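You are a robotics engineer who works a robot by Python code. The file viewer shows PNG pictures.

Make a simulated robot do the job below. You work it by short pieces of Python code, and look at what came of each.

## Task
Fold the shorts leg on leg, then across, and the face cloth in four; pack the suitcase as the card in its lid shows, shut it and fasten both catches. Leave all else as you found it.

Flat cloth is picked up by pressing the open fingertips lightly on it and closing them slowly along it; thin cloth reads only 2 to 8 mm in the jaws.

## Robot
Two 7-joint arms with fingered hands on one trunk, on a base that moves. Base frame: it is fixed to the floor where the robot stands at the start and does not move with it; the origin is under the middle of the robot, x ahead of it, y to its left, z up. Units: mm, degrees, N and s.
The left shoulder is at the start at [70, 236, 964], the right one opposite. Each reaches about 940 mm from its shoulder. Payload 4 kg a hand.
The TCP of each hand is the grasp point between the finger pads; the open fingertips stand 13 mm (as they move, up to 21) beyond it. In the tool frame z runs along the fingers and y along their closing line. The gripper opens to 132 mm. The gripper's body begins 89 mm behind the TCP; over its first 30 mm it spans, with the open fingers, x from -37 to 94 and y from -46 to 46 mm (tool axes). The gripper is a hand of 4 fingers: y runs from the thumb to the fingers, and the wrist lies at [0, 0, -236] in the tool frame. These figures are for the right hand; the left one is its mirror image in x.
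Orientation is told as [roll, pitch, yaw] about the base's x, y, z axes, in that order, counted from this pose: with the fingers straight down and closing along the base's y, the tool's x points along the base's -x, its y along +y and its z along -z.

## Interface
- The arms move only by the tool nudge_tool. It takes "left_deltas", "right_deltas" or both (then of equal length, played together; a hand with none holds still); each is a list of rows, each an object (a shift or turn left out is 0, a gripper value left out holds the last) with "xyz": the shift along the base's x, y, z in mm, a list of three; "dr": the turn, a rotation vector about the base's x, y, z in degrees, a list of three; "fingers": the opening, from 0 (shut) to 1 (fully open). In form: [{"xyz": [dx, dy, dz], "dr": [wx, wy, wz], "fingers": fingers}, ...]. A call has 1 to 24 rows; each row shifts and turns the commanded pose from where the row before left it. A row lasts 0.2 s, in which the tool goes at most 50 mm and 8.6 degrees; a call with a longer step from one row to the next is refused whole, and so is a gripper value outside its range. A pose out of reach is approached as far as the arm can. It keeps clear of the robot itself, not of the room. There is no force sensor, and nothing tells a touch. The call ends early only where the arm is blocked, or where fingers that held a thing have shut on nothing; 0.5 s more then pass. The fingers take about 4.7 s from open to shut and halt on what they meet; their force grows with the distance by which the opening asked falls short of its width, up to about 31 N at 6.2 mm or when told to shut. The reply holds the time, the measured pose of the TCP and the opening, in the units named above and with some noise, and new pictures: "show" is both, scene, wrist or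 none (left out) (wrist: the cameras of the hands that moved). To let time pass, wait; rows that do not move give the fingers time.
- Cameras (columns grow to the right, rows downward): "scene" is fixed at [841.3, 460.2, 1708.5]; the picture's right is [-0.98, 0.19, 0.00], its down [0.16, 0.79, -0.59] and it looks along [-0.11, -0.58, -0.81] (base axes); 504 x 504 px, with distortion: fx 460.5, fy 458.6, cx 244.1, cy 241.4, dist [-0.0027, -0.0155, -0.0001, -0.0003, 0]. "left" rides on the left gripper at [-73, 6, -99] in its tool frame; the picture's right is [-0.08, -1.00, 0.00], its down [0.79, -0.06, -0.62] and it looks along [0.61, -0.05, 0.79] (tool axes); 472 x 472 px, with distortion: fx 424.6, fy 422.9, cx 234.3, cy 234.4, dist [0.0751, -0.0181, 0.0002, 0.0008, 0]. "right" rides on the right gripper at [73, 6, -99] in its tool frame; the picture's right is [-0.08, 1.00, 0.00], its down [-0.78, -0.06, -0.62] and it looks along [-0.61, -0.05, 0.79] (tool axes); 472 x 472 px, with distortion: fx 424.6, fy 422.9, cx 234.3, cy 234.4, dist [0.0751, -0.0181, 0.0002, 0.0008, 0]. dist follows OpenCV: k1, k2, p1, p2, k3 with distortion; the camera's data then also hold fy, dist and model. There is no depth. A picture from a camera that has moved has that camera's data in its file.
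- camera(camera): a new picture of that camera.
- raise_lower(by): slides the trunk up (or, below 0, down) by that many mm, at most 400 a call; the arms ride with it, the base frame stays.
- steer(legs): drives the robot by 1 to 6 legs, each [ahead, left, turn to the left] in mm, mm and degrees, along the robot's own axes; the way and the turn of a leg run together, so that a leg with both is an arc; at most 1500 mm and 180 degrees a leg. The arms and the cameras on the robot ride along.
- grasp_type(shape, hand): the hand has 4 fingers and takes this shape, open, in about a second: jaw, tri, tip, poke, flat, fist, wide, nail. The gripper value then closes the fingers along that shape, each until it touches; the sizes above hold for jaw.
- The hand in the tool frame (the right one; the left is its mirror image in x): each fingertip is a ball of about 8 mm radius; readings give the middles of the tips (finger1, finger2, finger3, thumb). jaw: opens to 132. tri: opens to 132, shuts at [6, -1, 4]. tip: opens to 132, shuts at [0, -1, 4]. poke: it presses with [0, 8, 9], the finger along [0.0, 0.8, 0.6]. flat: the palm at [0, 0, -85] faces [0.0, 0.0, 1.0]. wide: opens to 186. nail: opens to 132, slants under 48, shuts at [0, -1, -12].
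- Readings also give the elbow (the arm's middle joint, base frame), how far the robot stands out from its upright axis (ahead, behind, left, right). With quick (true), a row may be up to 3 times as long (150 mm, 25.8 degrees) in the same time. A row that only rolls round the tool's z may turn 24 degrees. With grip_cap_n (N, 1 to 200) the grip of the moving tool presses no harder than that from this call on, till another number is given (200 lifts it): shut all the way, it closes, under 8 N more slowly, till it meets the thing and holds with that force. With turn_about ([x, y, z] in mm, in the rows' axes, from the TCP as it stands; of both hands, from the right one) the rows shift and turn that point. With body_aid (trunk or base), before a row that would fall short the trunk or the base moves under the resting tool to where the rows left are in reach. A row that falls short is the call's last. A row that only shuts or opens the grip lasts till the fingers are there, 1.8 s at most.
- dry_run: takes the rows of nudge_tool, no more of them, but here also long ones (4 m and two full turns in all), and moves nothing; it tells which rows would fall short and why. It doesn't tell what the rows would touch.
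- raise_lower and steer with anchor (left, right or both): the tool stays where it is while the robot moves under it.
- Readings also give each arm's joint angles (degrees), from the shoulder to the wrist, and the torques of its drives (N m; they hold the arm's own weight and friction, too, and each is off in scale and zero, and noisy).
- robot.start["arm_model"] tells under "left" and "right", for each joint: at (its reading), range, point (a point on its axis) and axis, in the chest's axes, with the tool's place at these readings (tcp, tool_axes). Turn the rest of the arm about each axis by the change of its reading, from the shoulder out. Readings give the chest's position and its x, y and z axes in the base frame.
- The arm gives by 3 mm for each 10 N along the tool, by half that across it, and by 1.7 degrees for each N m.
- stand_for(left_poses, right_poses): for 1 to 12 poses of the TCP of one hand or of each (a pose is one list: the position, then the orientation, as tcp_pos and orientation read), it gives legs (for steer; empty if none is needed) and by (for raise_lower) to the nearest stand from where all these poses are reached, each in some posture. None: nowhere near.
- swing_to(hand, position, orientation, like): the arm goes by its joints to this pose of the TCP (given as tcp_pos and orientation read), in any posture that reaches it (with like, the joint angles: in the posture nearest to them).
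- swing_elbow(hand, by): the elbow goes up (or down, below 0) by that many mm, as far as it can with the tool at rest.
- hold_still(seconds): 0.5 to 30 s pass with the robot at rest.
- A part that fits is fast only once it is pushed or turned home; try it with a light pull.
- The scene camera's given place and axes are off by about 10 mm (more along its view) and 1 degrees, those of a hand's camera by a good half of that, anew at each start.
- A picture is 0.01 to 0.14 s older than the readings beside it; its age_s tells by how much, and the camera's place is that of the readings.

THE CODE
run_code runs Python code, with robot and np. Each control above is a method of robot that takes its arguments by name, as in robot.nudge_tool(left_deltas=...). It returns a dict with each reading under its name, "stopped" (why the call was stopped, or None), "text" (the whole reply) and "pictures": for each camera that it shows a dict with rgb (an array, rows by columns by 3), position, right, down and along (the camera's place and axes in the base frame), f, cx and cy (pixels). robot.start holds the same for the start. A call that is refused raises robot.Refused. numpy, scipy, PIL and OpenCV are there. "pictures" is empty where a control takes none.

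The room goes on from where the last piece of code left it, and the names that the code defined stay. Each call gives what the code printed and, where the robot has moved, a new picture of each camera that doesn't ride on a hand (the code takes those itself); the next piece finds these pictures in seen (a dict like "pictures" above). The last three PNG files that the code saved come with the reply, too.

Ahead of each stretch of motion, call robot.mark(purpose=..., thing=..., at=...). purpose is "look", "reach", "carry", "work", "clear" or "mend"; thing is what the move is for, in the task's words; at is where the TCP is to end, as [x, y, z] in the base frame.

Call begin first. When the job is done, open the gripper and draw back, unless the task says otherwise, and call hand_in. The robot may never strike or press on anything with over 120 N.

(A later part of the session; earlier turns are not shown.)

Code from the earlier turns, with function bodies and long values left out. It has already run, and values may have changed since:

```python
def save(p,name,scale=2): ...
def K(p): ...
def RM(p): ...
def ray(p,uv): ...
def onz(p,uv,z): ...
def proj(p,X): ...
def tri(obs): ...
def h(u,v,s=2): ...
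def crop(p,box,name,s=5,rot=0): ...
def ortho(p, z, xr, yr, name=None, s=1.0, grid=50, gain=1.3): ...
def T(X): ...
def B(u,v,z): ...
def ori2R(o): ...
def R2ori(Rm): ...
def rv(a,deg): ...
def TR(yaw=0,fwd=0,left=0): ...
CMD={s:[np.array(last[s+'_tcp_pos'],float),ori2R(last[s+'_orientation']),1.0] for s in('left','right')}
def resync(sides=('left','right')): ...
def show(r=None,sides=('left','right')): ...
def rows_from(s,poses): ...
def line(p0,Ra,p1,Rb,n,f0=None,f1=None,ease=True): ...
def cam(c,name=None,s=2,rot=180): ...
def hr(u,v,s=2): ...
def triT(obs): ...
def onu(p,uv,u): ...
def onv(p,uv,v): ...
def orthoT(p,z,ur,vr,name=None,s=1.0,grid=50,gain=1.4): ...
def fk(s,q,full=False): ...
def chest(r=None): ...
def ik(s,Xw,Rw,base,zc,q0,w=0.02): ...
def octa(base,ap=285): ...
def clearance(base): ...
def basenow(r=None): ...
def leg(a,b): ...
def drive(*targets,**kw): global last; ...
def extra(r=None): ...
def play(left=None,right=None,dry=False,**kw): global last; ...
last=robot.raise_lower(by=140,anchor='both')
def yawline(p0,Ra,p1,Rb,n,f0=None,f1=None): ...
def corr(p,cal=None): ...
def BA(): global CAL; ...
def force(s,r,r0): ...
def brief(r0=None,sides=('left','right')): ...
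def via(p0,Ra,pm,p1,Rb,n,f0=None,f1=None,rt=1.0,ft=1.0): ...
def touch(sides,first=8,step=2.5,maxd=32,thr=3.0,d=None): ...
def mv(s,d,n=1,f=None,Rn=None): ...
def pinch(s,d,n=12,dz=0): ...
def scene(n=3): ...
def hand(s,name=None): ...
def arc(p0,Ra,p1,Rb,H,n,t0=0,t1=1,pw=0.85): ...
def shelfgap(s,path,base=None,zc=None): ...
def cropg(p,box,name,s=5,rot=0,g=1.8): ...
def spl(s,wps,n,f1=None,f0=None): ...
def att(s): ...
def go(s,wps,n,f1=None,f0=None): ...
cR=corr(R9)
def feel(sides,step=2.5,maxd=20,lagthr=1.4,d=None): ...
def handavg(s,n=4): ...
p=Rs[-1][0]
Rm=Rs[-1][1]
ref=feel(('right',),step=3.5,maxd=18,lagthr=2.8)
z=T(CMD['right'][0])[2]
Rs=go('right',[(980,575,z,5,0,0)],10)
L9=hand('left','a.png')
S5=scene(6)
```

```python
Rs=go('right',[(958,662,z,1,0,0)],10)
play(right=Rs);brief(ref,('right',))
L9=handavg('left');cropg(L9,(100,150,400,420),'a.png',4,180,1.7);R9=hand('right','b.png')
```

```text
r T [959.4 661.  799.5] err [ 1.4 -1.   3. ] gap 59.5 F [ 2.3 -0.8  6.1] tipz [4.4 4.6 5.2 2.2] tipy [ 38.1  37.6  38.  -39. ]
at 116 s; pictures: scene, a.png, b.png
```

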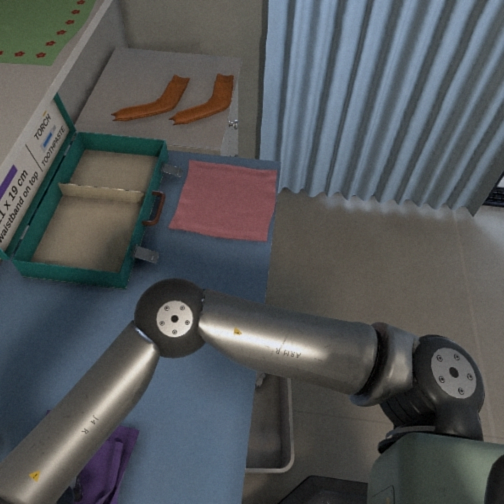

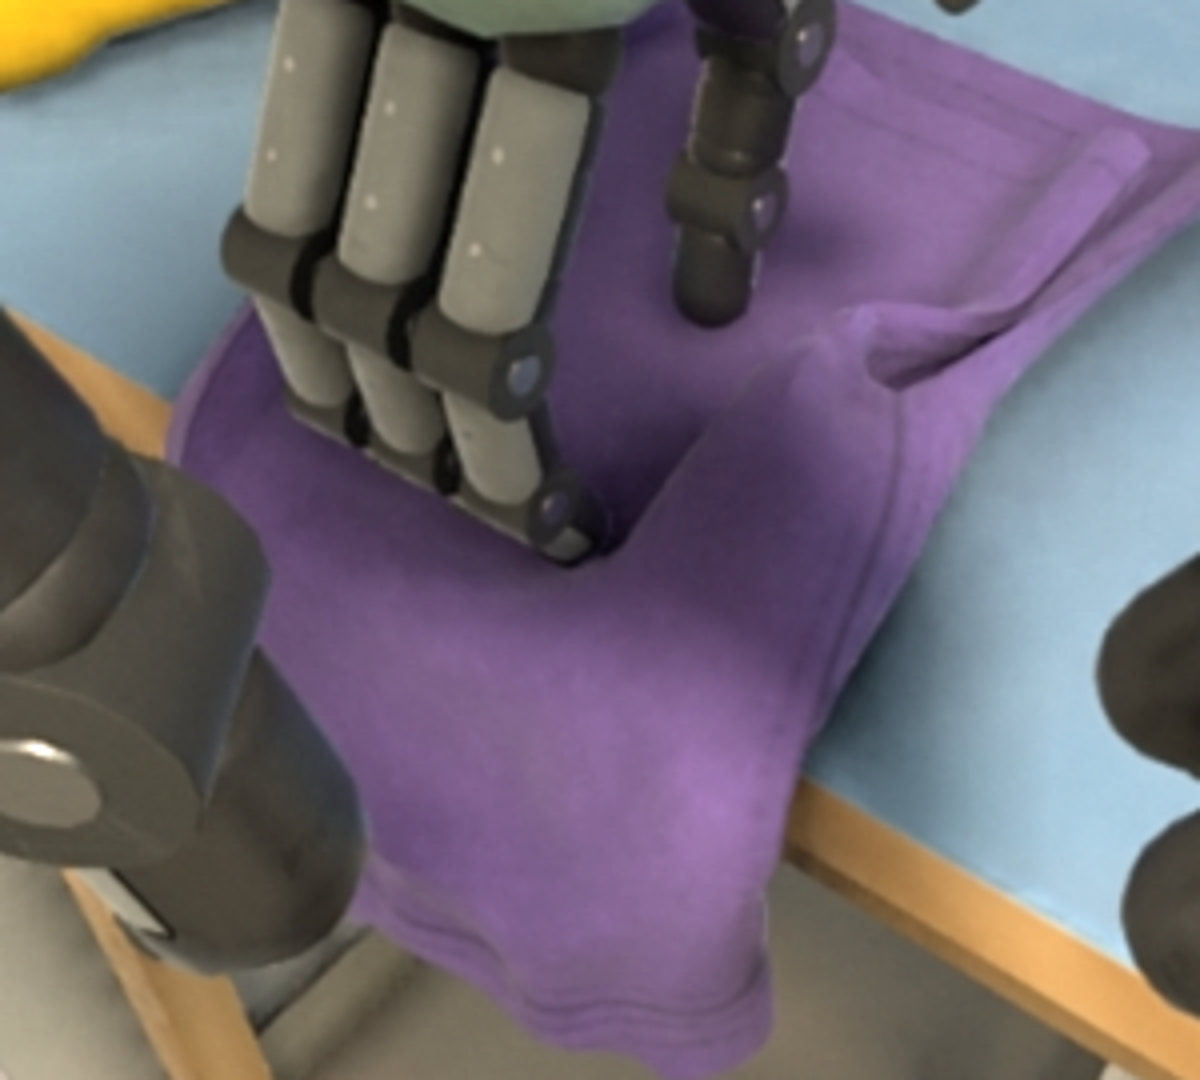

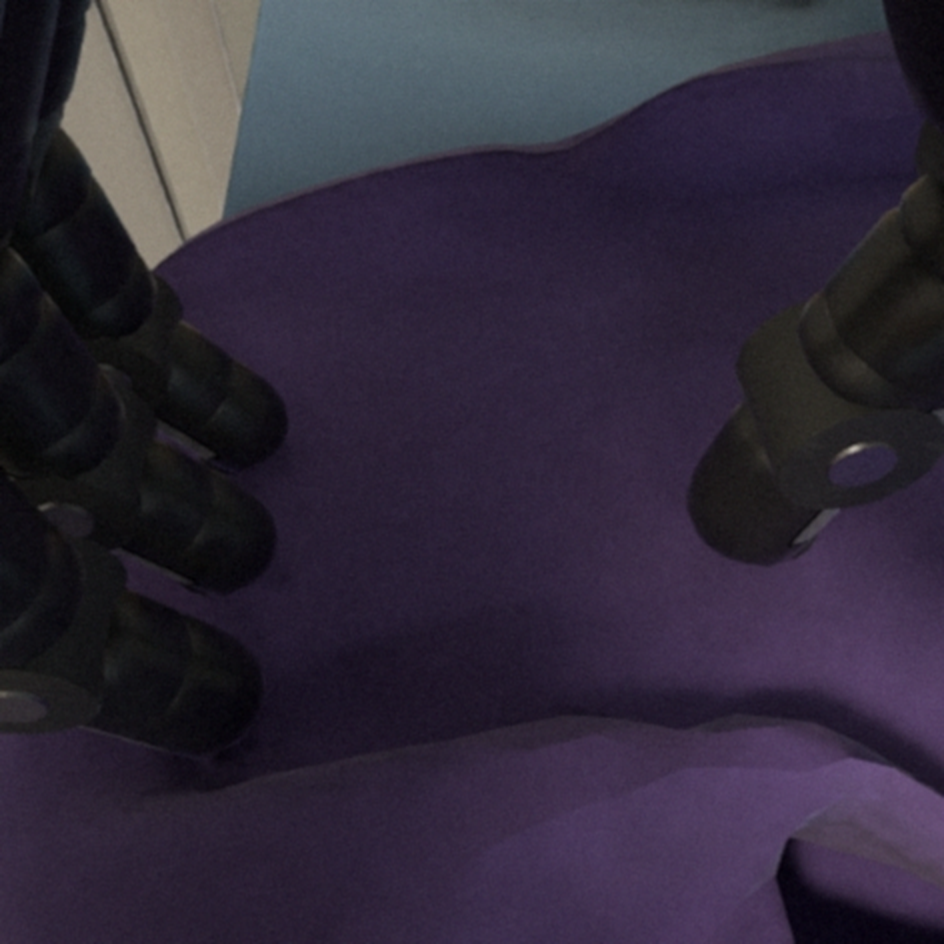

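```python
base=basenow()
def chain(s,seq,base,zc,q=None,sub=4):
    q=np.array(last[s+'_joint angles']) if q is None else np.array(q,float);prev=np.array(att(s))
    for w in seq:
        w=np.array(list(w)+[0]*(6-len(w)),float);em=0
        for k in range(1,sub+1):
            x=prev+(w-prev)*k/sub;q,e,el=ik(s,B(*x[:3]),TR(*x[3:]),base,zc,q,0.02);em=max(em,e)
        print('  ',w,q,em,el);prev=w
for zc in (1103,1000):
  for yaw in (0,180):
    print(zc,yaw)
    chain('left',[(925,850,790,yaw,0,-85),(925,738,782,yaw,0,-85),(935,560,1120,yaw,0,-50),(935,720,935,yaw,0,-25),(945,610,815,yaw,0,0),(945,590,815,yaw,5,10)],base,zc)
```

```text
1103 0
   [925. 850. 790.   0.   0. -85.] [  69.9   53.1 -111.3   76.1   20.2   64.6 -108.4] 0 [ 650.  1185.9 1013.6]
   [925. 738. 782.   0.   0. -85.] [  70.2   44.2 -112.2   80.9   18.6   51.3 -110.2] 0 [ 685.5 1147.3 1001.8]
   [ 935.  560. 1120.    0.    0.  -50.] [ 124.1   20.6 -106.4   85.1  -27.4   42.   -80. ] 0 [ 718.8 1020.  1285.3]
   [935. 720. 935.   0.   0. -25.] [ 127.1   24.1 -127.2   95.9  -37.1   37.8  -96. ] 0 [ 708.5 1044.8 1286.4]
   [945. 610. 815.   0.   0.   0.] [ 116.6  -15.2 -135.1   68.8  -47.    41.6  -90.4] 0 [ 741.3  813.7 1232.1]
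   [945. 590. 815.   0.   5.  10.] [ 103.5  -21.  -114.5   50.4  -82.    20.1 -111.2] 6.3 [ 745.6  774.9 1165. ]
1103 180
   [925. 850. 790. 180.   0. -85.] [ 61.7  54.6 -92.9  77.   -6.5  65.2  53.6] 0 [ 634.9 1190.8  995.3]
   [925. 738. 782. 180.   0. -85.] [ 60.   46.1 -91.6  81.6  -5.3  52.1  54.8] 0 [ 664.  1154.4  971.7]
   [ 935.  560. 1120.  180.    0.  -50.] [113.6  20.5 -87.9  81.9 -49.3  36.4  87. ] 0 [ 743.9 1018.3 1240. ]
   [935. 720. 935. 180.   0. -25.] [ 113.8   28.7 -105.7   92.6  -59.8   30.5   72.9] 0 [ 731.5 1066.1 1225.4]
   [945. 610. 815. 180.   0.   0.] [ 108.   -11.7 -119.8   62.1  -67.8   31.1   75. ] 0 [ 760.   829.2 1193. ]
   [945. 590. 815. 180.   5.  10.] [ 103.5  -21.  -114.5   50.4  -82.    20.1   68.8] 6.3 [ 745.6  774.9 1165.1]
1000 0
   [925. 850. 790.   0.   0. -85.] [  83.9   60.4 -113.8   88.6   14.5   61.1 -103.9] 0 [ 629.7 1213.6  967.5]
   [925. 738. 782.   0.   0. -85.] [  82.5   50.8 -112.9   93.3   14.2   46.9 -104.6] 0 [ 674.2 1176.8  957.5]
   [ 935.  560. 1120.    0.    0.  -50.] [ 132.9   16.3 -107.5   73.9  -26.7   54.5  -74.7] 0 [ 692.6  994.4 1227.2]
   [935. 720. 935.   0.   0. -25.] [ 138.8   21.2 -130.3   91.3  -34.9   51.2  -91.8] 0 [ 670.1 1028.9 1237.9]
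   [945. 610. 815.   0.   0.   0.] [ 129.6  -15.8 -137.5   70.   -42.1   54.3  -86.9] 0 [ 704.5  811.1 1192.8]
   [945. 590. 815.   0.   5.  10.] [ 118.   -21.  -118.    53.7  -82.    35.1 -111.5] 10.4 [ 721.5  775.6 1135.7]
1000 180
   [925. 850. 790. 180.   0. -85.] [ 72.2  62.  -93.5  88.9  -6.5  61.4  63.5] 0 [ 616.8 1217.6  940.9]
   [925. 738. 782. 180.   0. -85.] [ 70.3  52.7 -92.5  93.6  -4.7  47.4  65. ] 0 [ 657.3 1183.   920.6]
   [ 935.  560. 1120.  180.    0.  -50.] [126.8  15.6 -94.3  70.2 -46.8  50.7  91.6] 0 [ 712.   989.2 1204.9]
   [935. 720. 935. 180.   0. -25.] [ 129.3   24.8 -113.7   88.1  -56.5   45.7   76.5] 0 [ 697.  1045.4 1199.1]
   [945. 610. 815. 180.   0.   0.] [ 123.2  -13.6 -126.6   64.2  -62.5   48.    78.8] 0 [ 724.5  819.8 1167.3]
   [945. 590. 815. 180.   5.  10.] [ 118.   -21.  -118.    53.7  -82.    35.1   68.5] 10.4 [ 721.5  775.6 1135.8]
at 116 s; pictures: none, as the robot has not moved
```

```python
def maxstep(s,path):
    r=rows_from(s,path);return round(max(np.linalg.norm(x['xyz']) for x in r),1),round(max(np.linalg.norm(x['dr']) for x in r),1)
Ls=go('left',[(850,880,885,70,0,-35),(925,865,790,0,0,-85)],24,f1=0.6)
Rs=go('right',[(960,604,z,1,0,0)],12)
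print(maxstep('left',Ls))
if play(Ls,Rs,dry=True):
    robot.mark(purpose='reach',thing='shorts waistband',at=[float(x) for x in Ls[-1][0]])
    play(Ls,Rs);show();brief(ref,('right',))
    L10=handavg('left');cropg(L10,(0,0,472,472),'a.png',2,90,1.5);R10=hand('right','b.png')
```

```text
(np.float64(10.2), np.float64(7.7))
every row is in reach
t 121.4 stopped None base [567.2, 539.1, -18.0] chest z 1103.5
  left T [924.9 865.  790.6] err [-0.1 -0.   0.6] 0.2 gap 78.5 q [69.9, 55.2, -110.1, 77.2, 17.3, 65.5, -110.6] elbow [ 643.6 1195.8 1017.1]
     tau [16.36, 3.79, 8.1, 1.0, 1.33, 0.23, 0.01] tips [[-22.5, 46.6, 5.5], [0.2, 46.4, 4.9], [23.7, 46.8, 5.9], [-0.2, -48.6, 4.4]]
  right T [961.4 604.8 799.7] err [1.4 0.8 3.2] 0.3 gap 58.9 q [108.2, 14.2, -118.7, 81.9, -68.0, 20.6, 66.3] elbow [ 770.4  397.6 1197. ]
     tau [18.1, 0.1, 5.43, -1.64, -0.46, 0.01, -0.13] tips [[23.2, 37.9, 6.4], [-0.5, 36.8, 6.1], [-23.2, 38.0, 5.2], [0.2, -39.2, 4.2]]
r T [961.4 604.8 799.7] err [1.4 0.8 3.2] gap 58.9 F [2.  0.9 6.2] tipz [6.4 6.1 5.2 4.2] tipy [ 37.9  36.8  38.  -39.2]
at 121 s; pictures: scene, a.png, b.png
```

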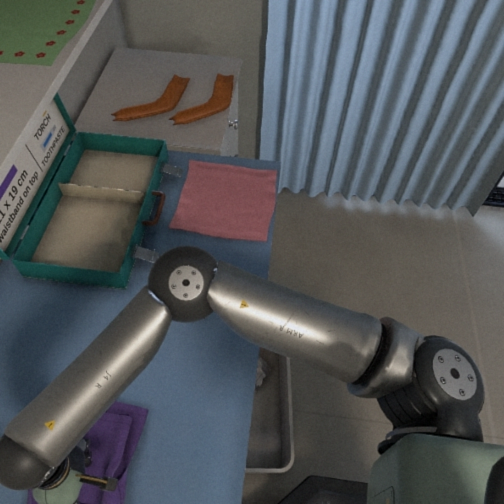

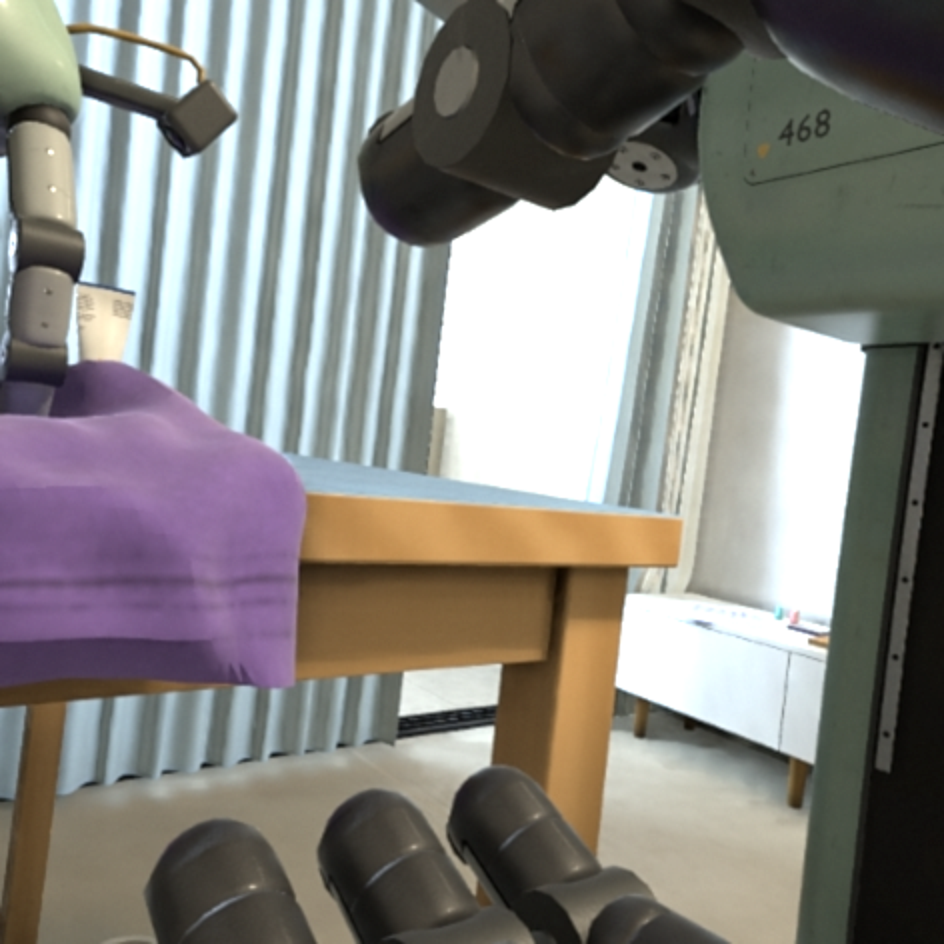

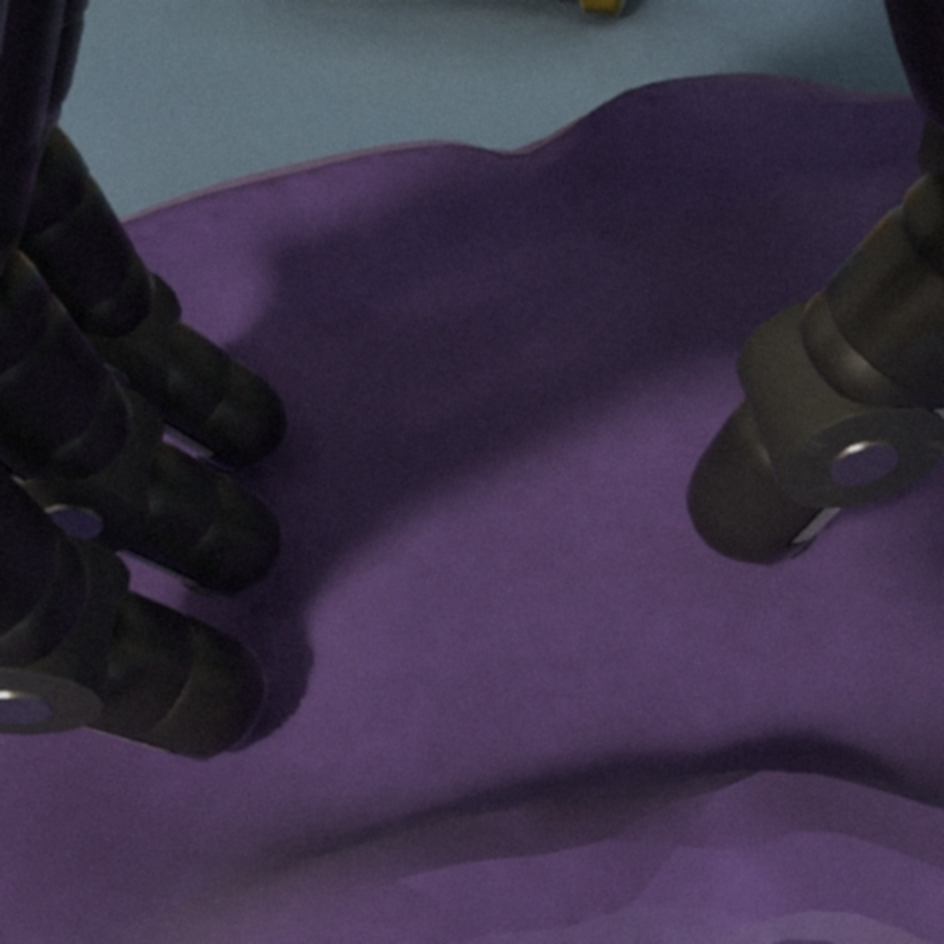

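```python
def hq(u,v,s=2):
    "pixel in a picture shown turned by 90 deg (ccw)"
    a,b=h(u,v,s);return (471-b,a)
print([T(onv(L10,hq(*uv),735)) for uv in [(295,686),(300,500),(0,683),(0,640),(200,640)]],[T(onv(L10,hq(*uv),716)) for uv in [(310,492),(310,562),(682,519),(682,567)]])
print('edge',[T(onz(L10,hq(*uv),784)) for uv in [(310,492),(682,519)]])
Rs=go('right',[(960,576,z,1,0,0)],6)
robot.mark(purpose='work',thing='shorts',at=[float(x) for x in Rs[-1][0]])
play(right=Rs);brief(ref,('right',))
L11=handavg('left');cropg(L11,(0,0,472,472),'a.png',2,90,1.5)
```

```text
[array([873.2, 735. , 725.9]), array([878.9, 735. , 780.9]), array([950.3, 735. , 732.8]), array([951.4, 735. , 743. ]), array([903.6, 735. , 740.8])] [array([866. , 716. , 782.2]), array([863. , 716. , 759.7]), array([676.9, 716. , 783.3]), array([672.6, 716. , 761.4])]
edge [array([880.5, 743.6, 784. ]), array([691.3, 727.1, 784. ])]
r T [961.6 577.9 799.4] err [1.6 1.9 2.9] gap 59.5 F [2.7 2.6 4.1] tipz [4.9 4.7 5.2 3.9] tipy [ 36.2  37.7  38.  -40.6]
at 123 s; pictures: scene, a.png
```

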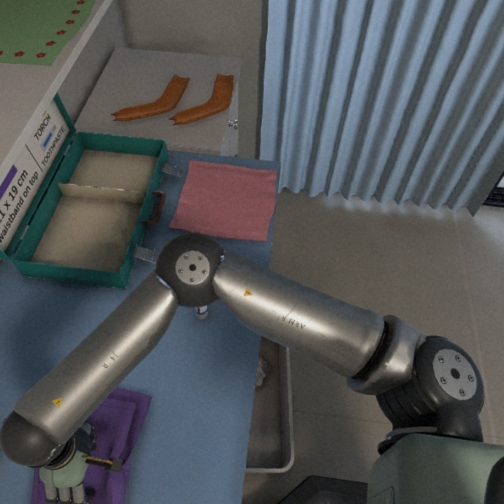

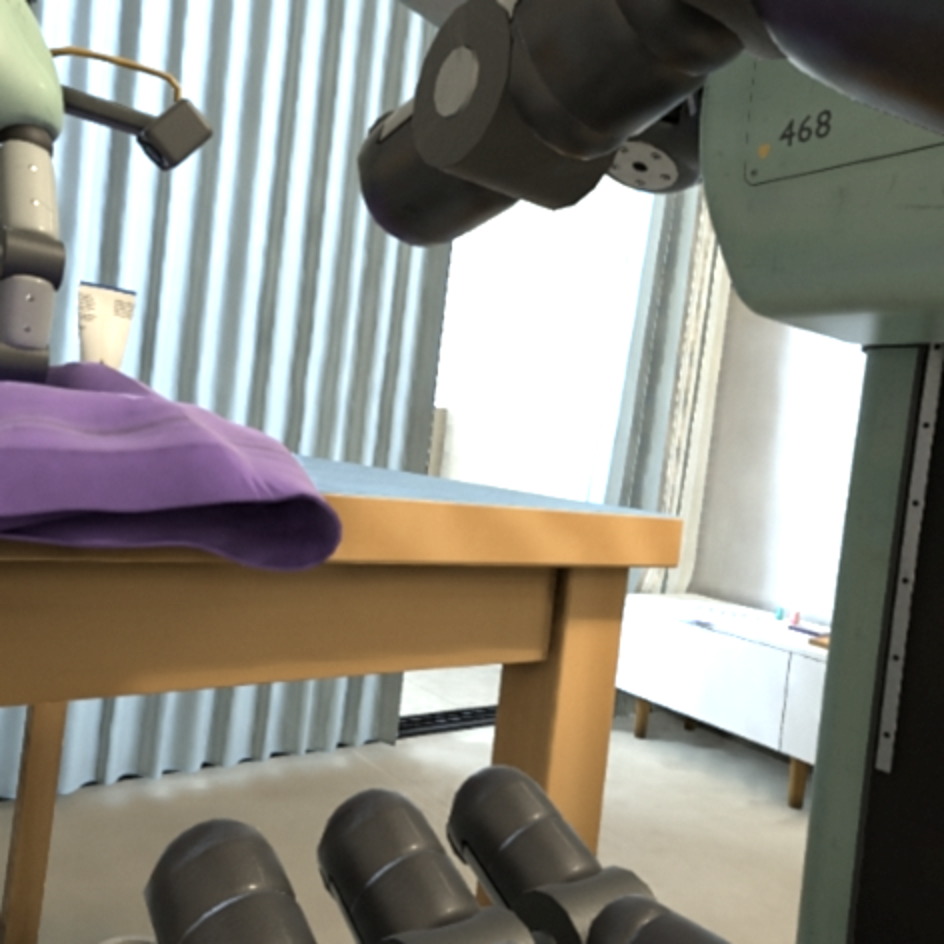

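```python
robot.mark(purpose='reach',thing='shorts waistband',at=[float(x) for x in B(938,738,780)])
Ls=go('left',[(938,785,781,0,0,-85)],7,f1=0.5)
play(Ls);brief(None,('left',))
L12=handavg('left');cropg(L12,(0,0,472,472),'a.png',2,90,1.5)
```

```text
l T [938.3 785.1 782.4] err [0.3 0.1 1.4] gap 65.9 F  tipz [4.6 4.7 4.8 3.6] tipy [ 41.3  40.2  41.1 -42.6]
at 125 s; pictures: scene, a.png
```

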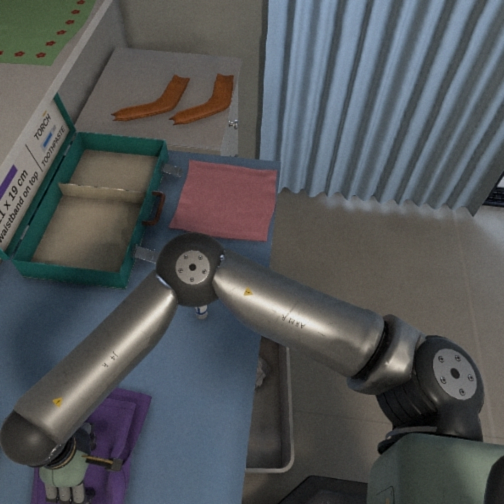

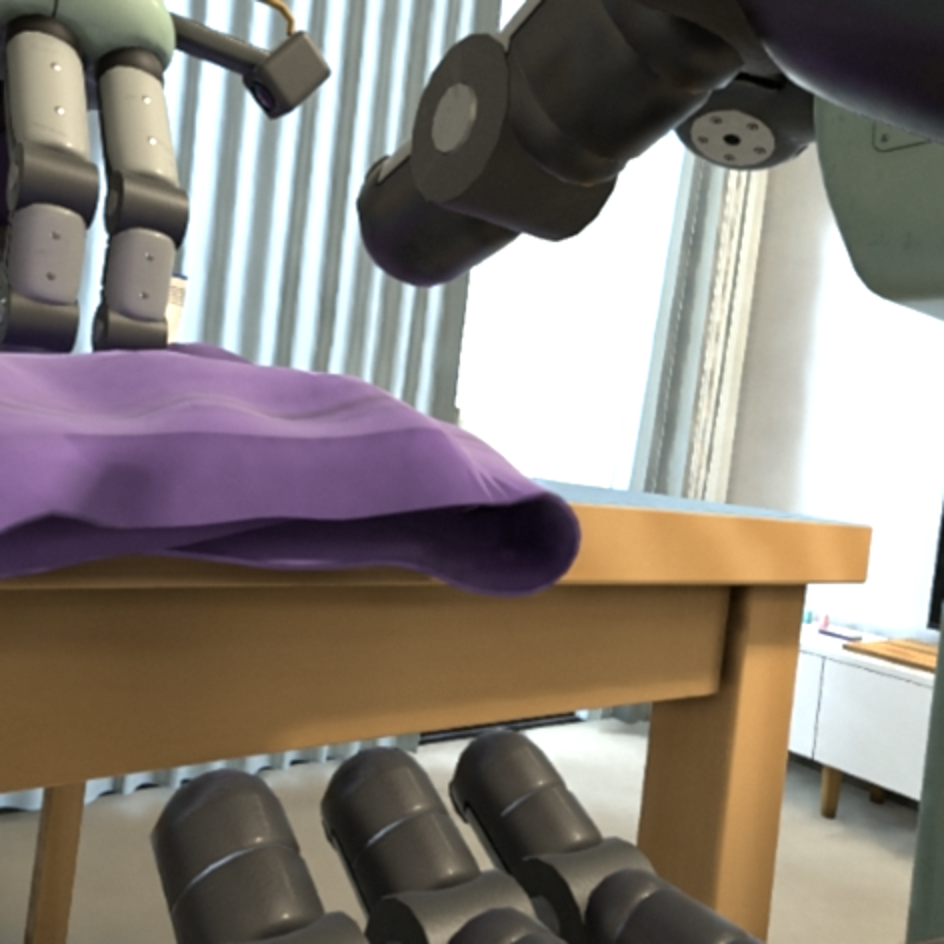

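```python
for n,a,b in [('loop side',(341,527),(580,535)),('loop bottom',(288,568),(512,595)),('loop top',(305,494),(535,494)),('table corner top',(682,519),(870,526)),('table corner bot',(680,567),(866,582)),('leg/apron',(548,661),(718,695))]:
    print(n,triT([(L11,hq(*a)),(L12,hq(*b))]))
```

```text
loop side (array([874. , 751.6, 776.3]), [0.8, 0.8])
loop bottom (array([884.8, 743.9, 762.5]), [0.0, 0.0])
loop top (array([883.4, 745.9, 784.2]), [0.6, 0.6])
table corner top (array([670.8, 711.1, 783.3]), [0.1, 0.1])
table corner bot (array([667. , 710.4, 760.9]), [0.1, 0.1])
leg/apron (array([723.3, 688.1, 712.9]), [0.3, 0.3])
at 125 s; pictures: none, as the robot has not moved
```

```python
Ls=go('left',[(940,748,783,0,0,-85),(940,733,783,0,0,-85)],7,f1=0.42)
p,Rm,_=Ls[-1]
Ls+=line(p,Rm,B(940,732,787),Rm,12,0.42,0.0,ease=False)+[(B(940,732,787),Rm,0.0)]*2
robot.mark(purpose='work',thing='shorts waistband',at=[float(x) for x in B(940,732,787)])
play(Ls,grip_cap_n=15);brief(None,('left',))
L12=handavg('left');cropg(L12,(0,0,472,472),'a.png',2,90,1.5)
```

```text
l T [940.9 732.  787.3] err [0.9 0.  0.3] gap 5.6 F  tipz [3.5 6.5 2.9 1.2] tipy [ 5.6 14.6  5.6 -5.3]
at 132 s; pictures: scene, a.png
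```

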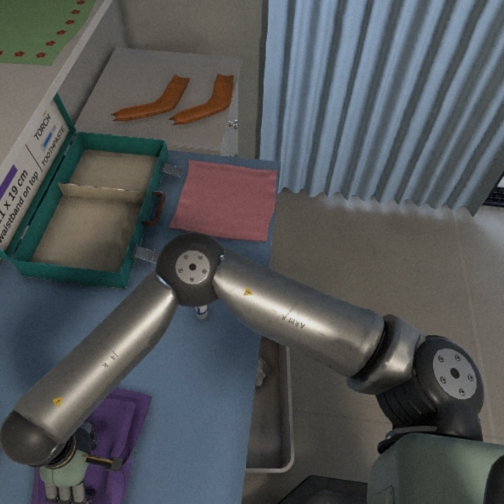

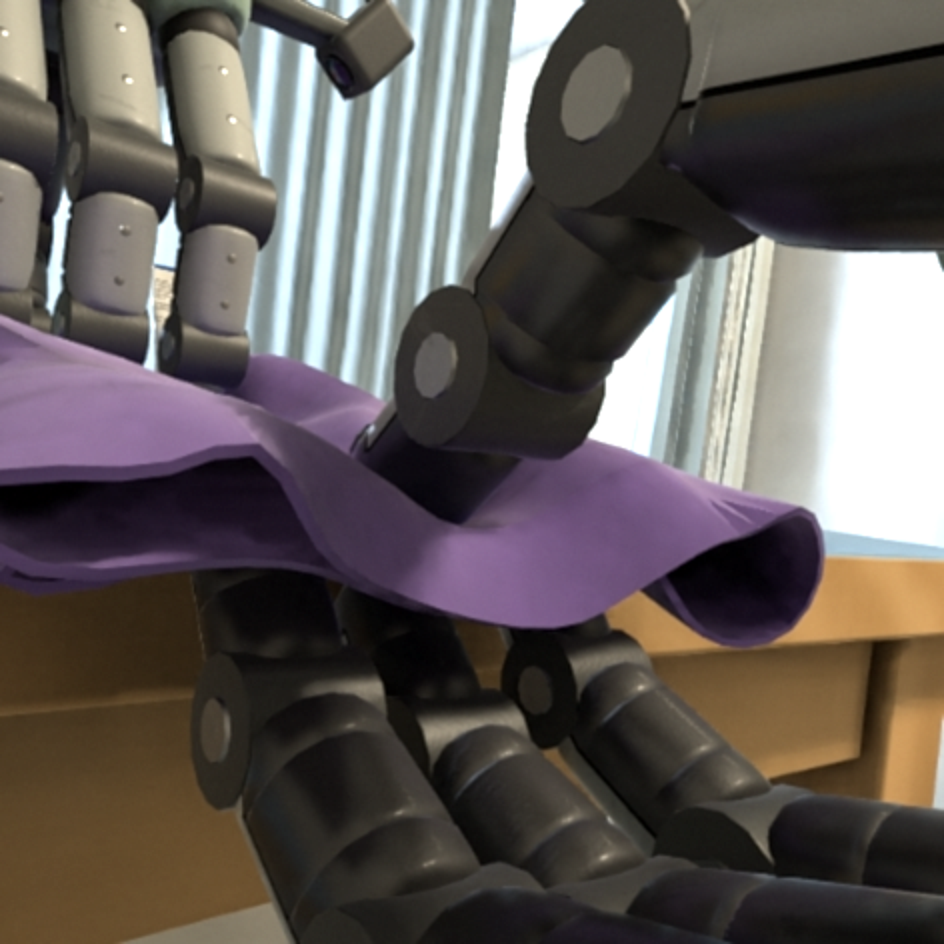

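```python
Rs=go('right',[(955,570,850,3,0,0),(860,470,935,30,5,0),(770,400,965,48,14,0)],14,f1=0.4)
p,Rm,_=CMD['left']
Ls=[(p,Rm,None)]*4+go('left',[(940,728,850,0,0,-76),(942,680,980,0,0,-56),(945,605,1135,0,0,-42)],20)
print(maxstep('left',Ls),maxstep('right',Rs))
if play(Ls,Rs,dry=True):
    robot.mark(purpose='work',thing='shorts',at=[float(x) for x in Ls[-1][0]])
    play(Ls,Rs);brief()
    L12=handavg('left');cropg(L12,(0,0,472,472),'a.png',2,90,1.3);R12=handavg('right');cropg(R12,(0,0,472,472),'b.png',2,180,1.7)
```

```text
(np.float64(22.8), np.float64(3.3)) (np.float64(32.7), np.float64(5.9))
every row is in reach
l T [ 946.6  604.8 1135.4] err [ 1.6 -0.2  0.4] gap 2.2 F  tipz [2.5 6.8 2.7 1.6] tipy [ 4.4 15.4  4.2 -4.1]
r T [770.9 399.6 965.5] err [ 0.9 -0.4  0.5] gap 52.8 F  tipz [6.4 5.1 5.7 4.1] tipy [ 34.8  34.8  35.4 -36.6]
at 138 s; pictures: scene, a.png, b.png
```

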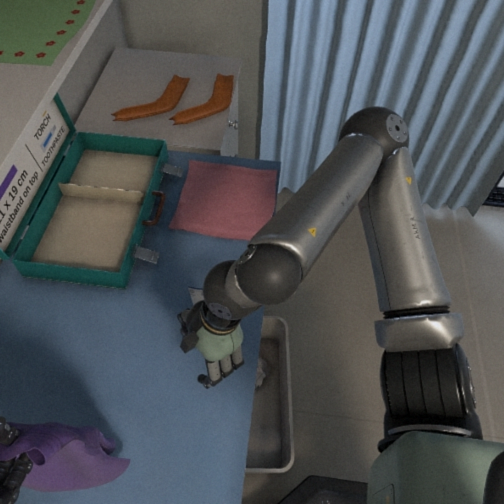

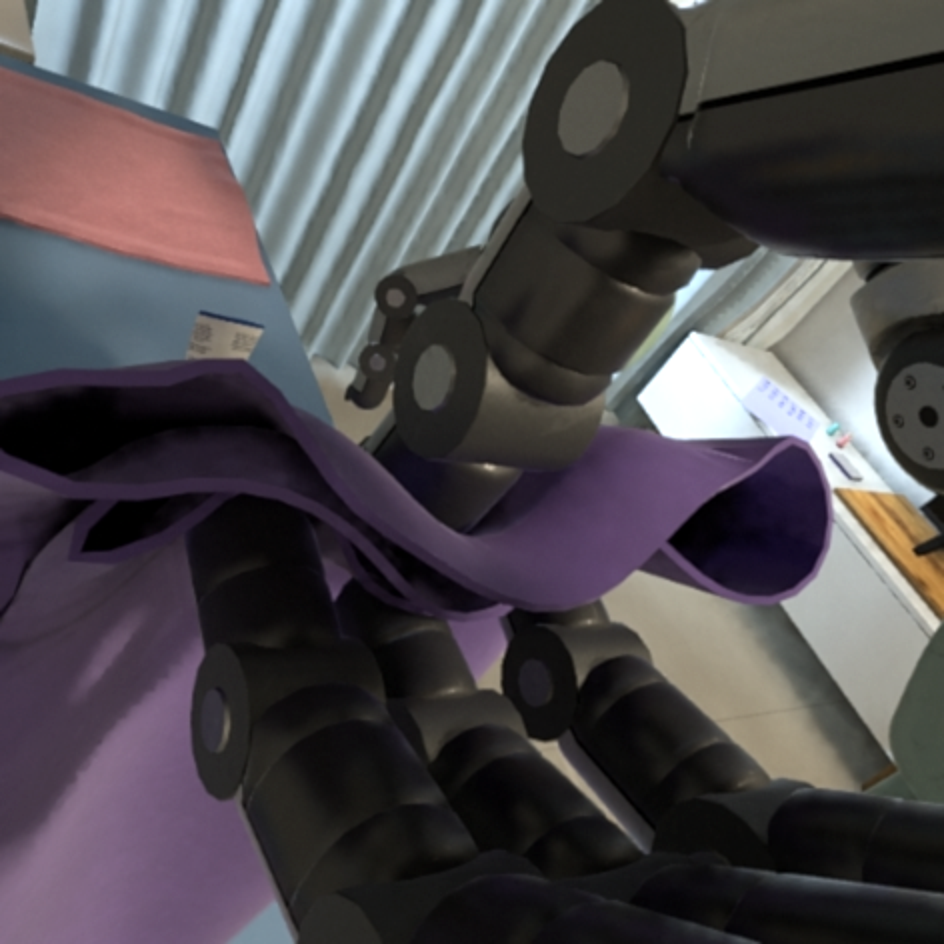

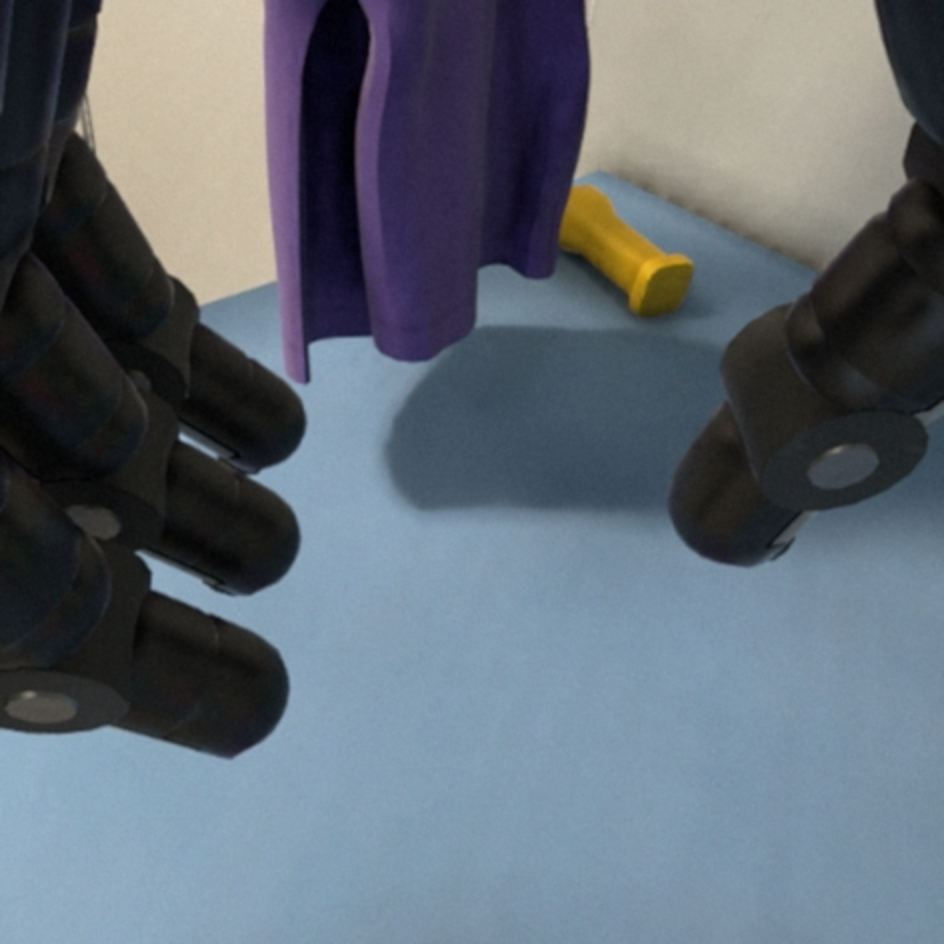

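```python
S6=scene(8);cropg(S6,(0,390,160,504),'a.png',7,0,2.2)
print('B inseam hem',triT([(S6,(130,461)),(R12,hr(300,381))]))
for uv in [(300,381),(385,353),(410,360),(470,325),(550,275),(310,342)]: print(uv,[T(onz(R12,hr(*uv),z)) for z in (815,830)])
```

```text
B inseam hem (array([871.5, 562.8, 843.7]), [0.8, 0.8])
(300, 381) [array([896.9, 592.4, 815. ]), array([884.1, 576.9, 830. ])]
(385, 353) [array([942.9, 586.9, 815. ]), array([927.2, 571.7, 830. ])]
(410, 360) [array([948.8, 575.8, 815. ]), array([932.7, 561.4, 830. ])]
(470, 325) [array([995.8, 580.3, 815. ]), array([976.7, 565.5, 830. ])]
(550, 275) [array([1073.4,  589.7,  815. ]), array([1049.3,  574.3,  830. ])]
(310, 342) [array([919.8, 613.6, 815. ]), array([905.6, 596.6, 830. ])]
at 140 s; pictures: a.png
```

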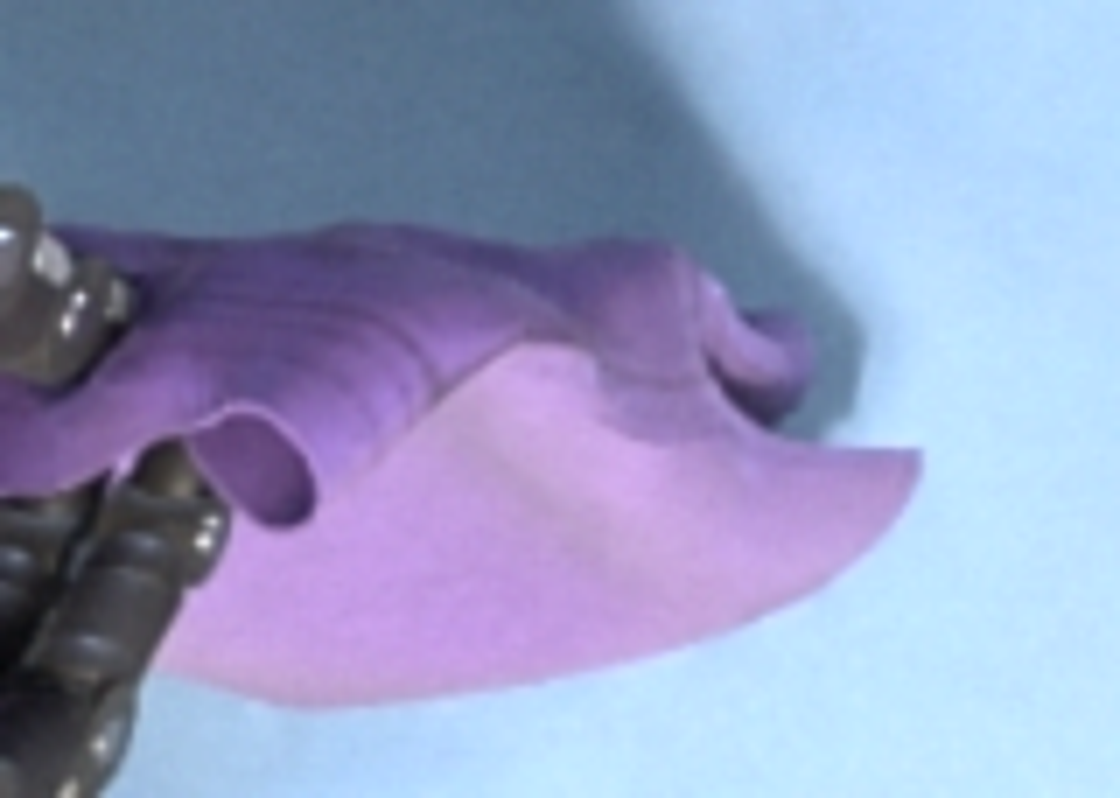

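```python
Ls=go('left',[(943,582,1100,0,0,-38),(942,590,1080,0,0,-36),(942,622,1058,0,0,-33),(942,668,1012,0,0,-27),(942,712,965,0,0,-20),(942,726,945,0,0,-16)],22)
print(maxstep('left',Ls))
if play(Ls,dry=True):
    play(Ls);brief(None,('left',))
    R12=handavg('right');cropg(R12,(0,0,472,472),'a.png',2,180,1.7);S6=scene(6);orthoT(S6,792,(800,1150),(460,700),'b.png',3,25,2.0)
```

```text
(np.float64(14.8), np.float64(1.4))
every row is in reach
l T [943.2 725.5 945.8] err [ 1.2 -0.5  0.8] gap 0.4 F  tipz [4.1 6.8 2.9 1. ] tipy [ 4.2 15.4  3.3 -3.1]
at 145 s; pictures: scene, a.png, b.png
```

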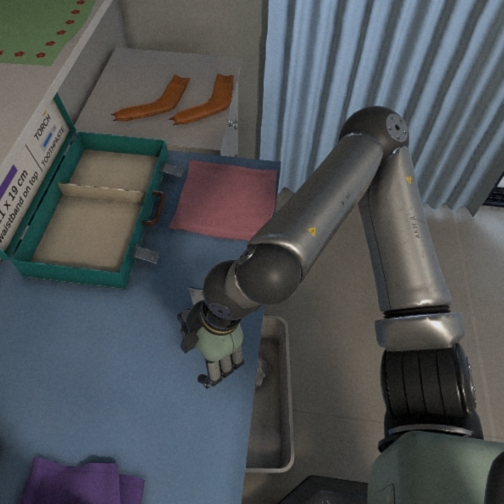

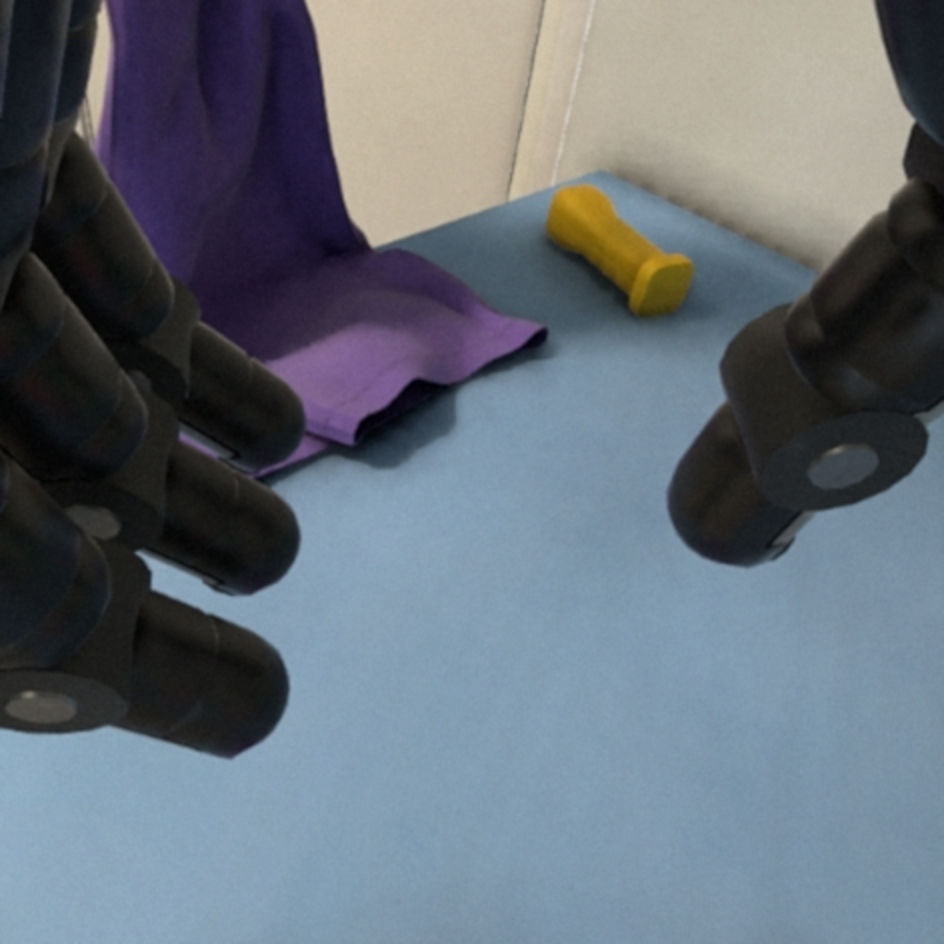

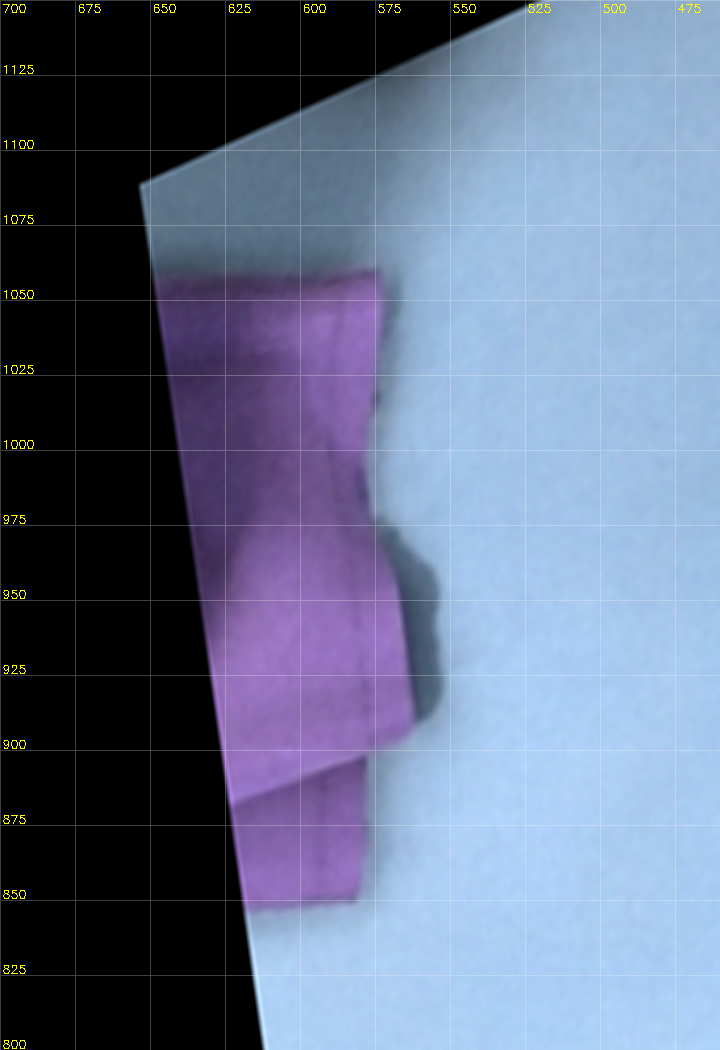

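```python
R12=handavg('right',12);cropg(R12,(185,215,355,365),'a.png',7,180,2.6)
L13=handavg('left',3);cropg(L13,(0,0,472,472),'b.png',2,90,1.5)
```

```text
at 145 s; pictures: a.png, b.png
```

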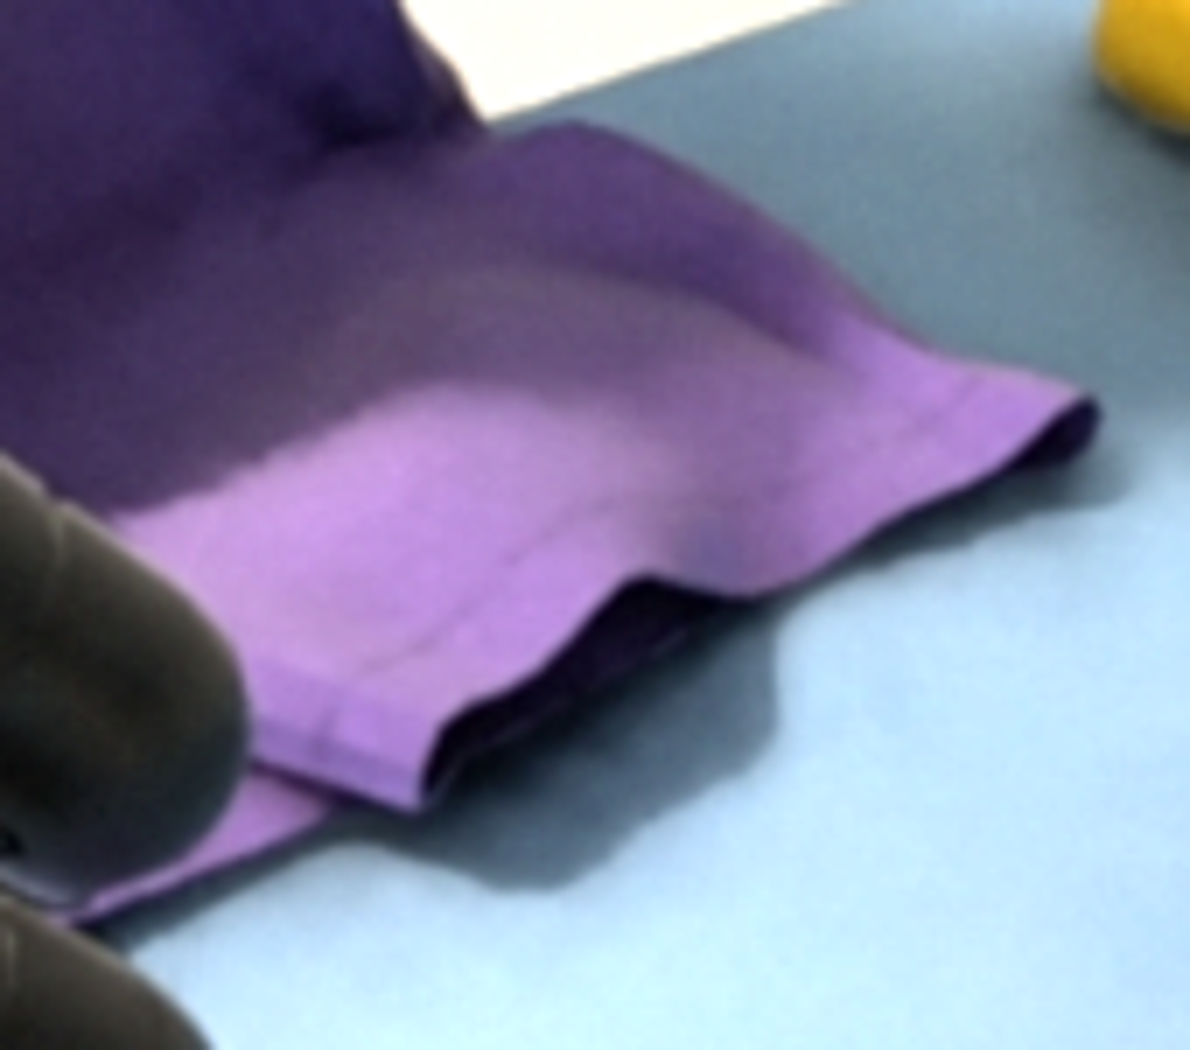

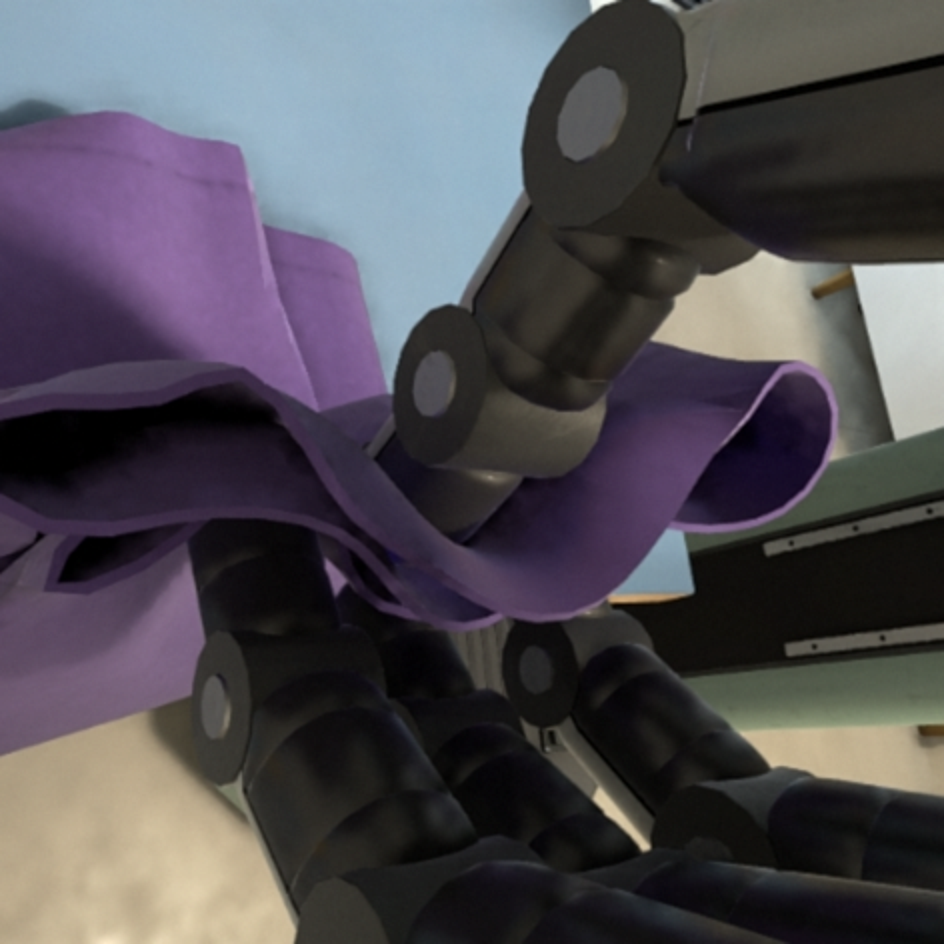

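```python
robot.mark(purpose='work',thing='shorts',at=[float(x) for x in B(915,600,804)])
Rs=go('right',[(900,510,925,72,8,0),(1000,592,850,90,0,0),(1008,600,806,90,0,0)],18,f1=0.2)
if play(right=Rs,dry=True):
    play(right=Rs);ref=last;brief(None,('right',))
    Rs=go('right',[(995,600,803.5,90,0,0),(950,600,803.5,90,0,0)],8)
    play(right=Rs);brief(ref,('right',))
    R13=handavg('right',3);cropg(R13,(0,0,472,472),'a.png',2,180,1.9);L13=handavg('left',3);cropg(L13,(0,0,472,472),'b.png',2,90,1.5)
```

```text
every row is in reach
r T [1008.6  599.1  806.4] err [ 0.6 -0.9  0.4] gap 26.2 F  tipz [5.  4.7 4.5 3.5] tipy [ 20.1  20.4  21.4 -23.1]
r T [951.1 598.7 803.9] err [ 1.1 -1.3  0.4] gap 26.3 F [ 1.1 -2.2  2.7] tipz [5.  4.7 4.5 3.5] tipy [ 20.1  20.4  21.4 -23.1]
at 152 s; pictures: scene, a.png, b.png
```

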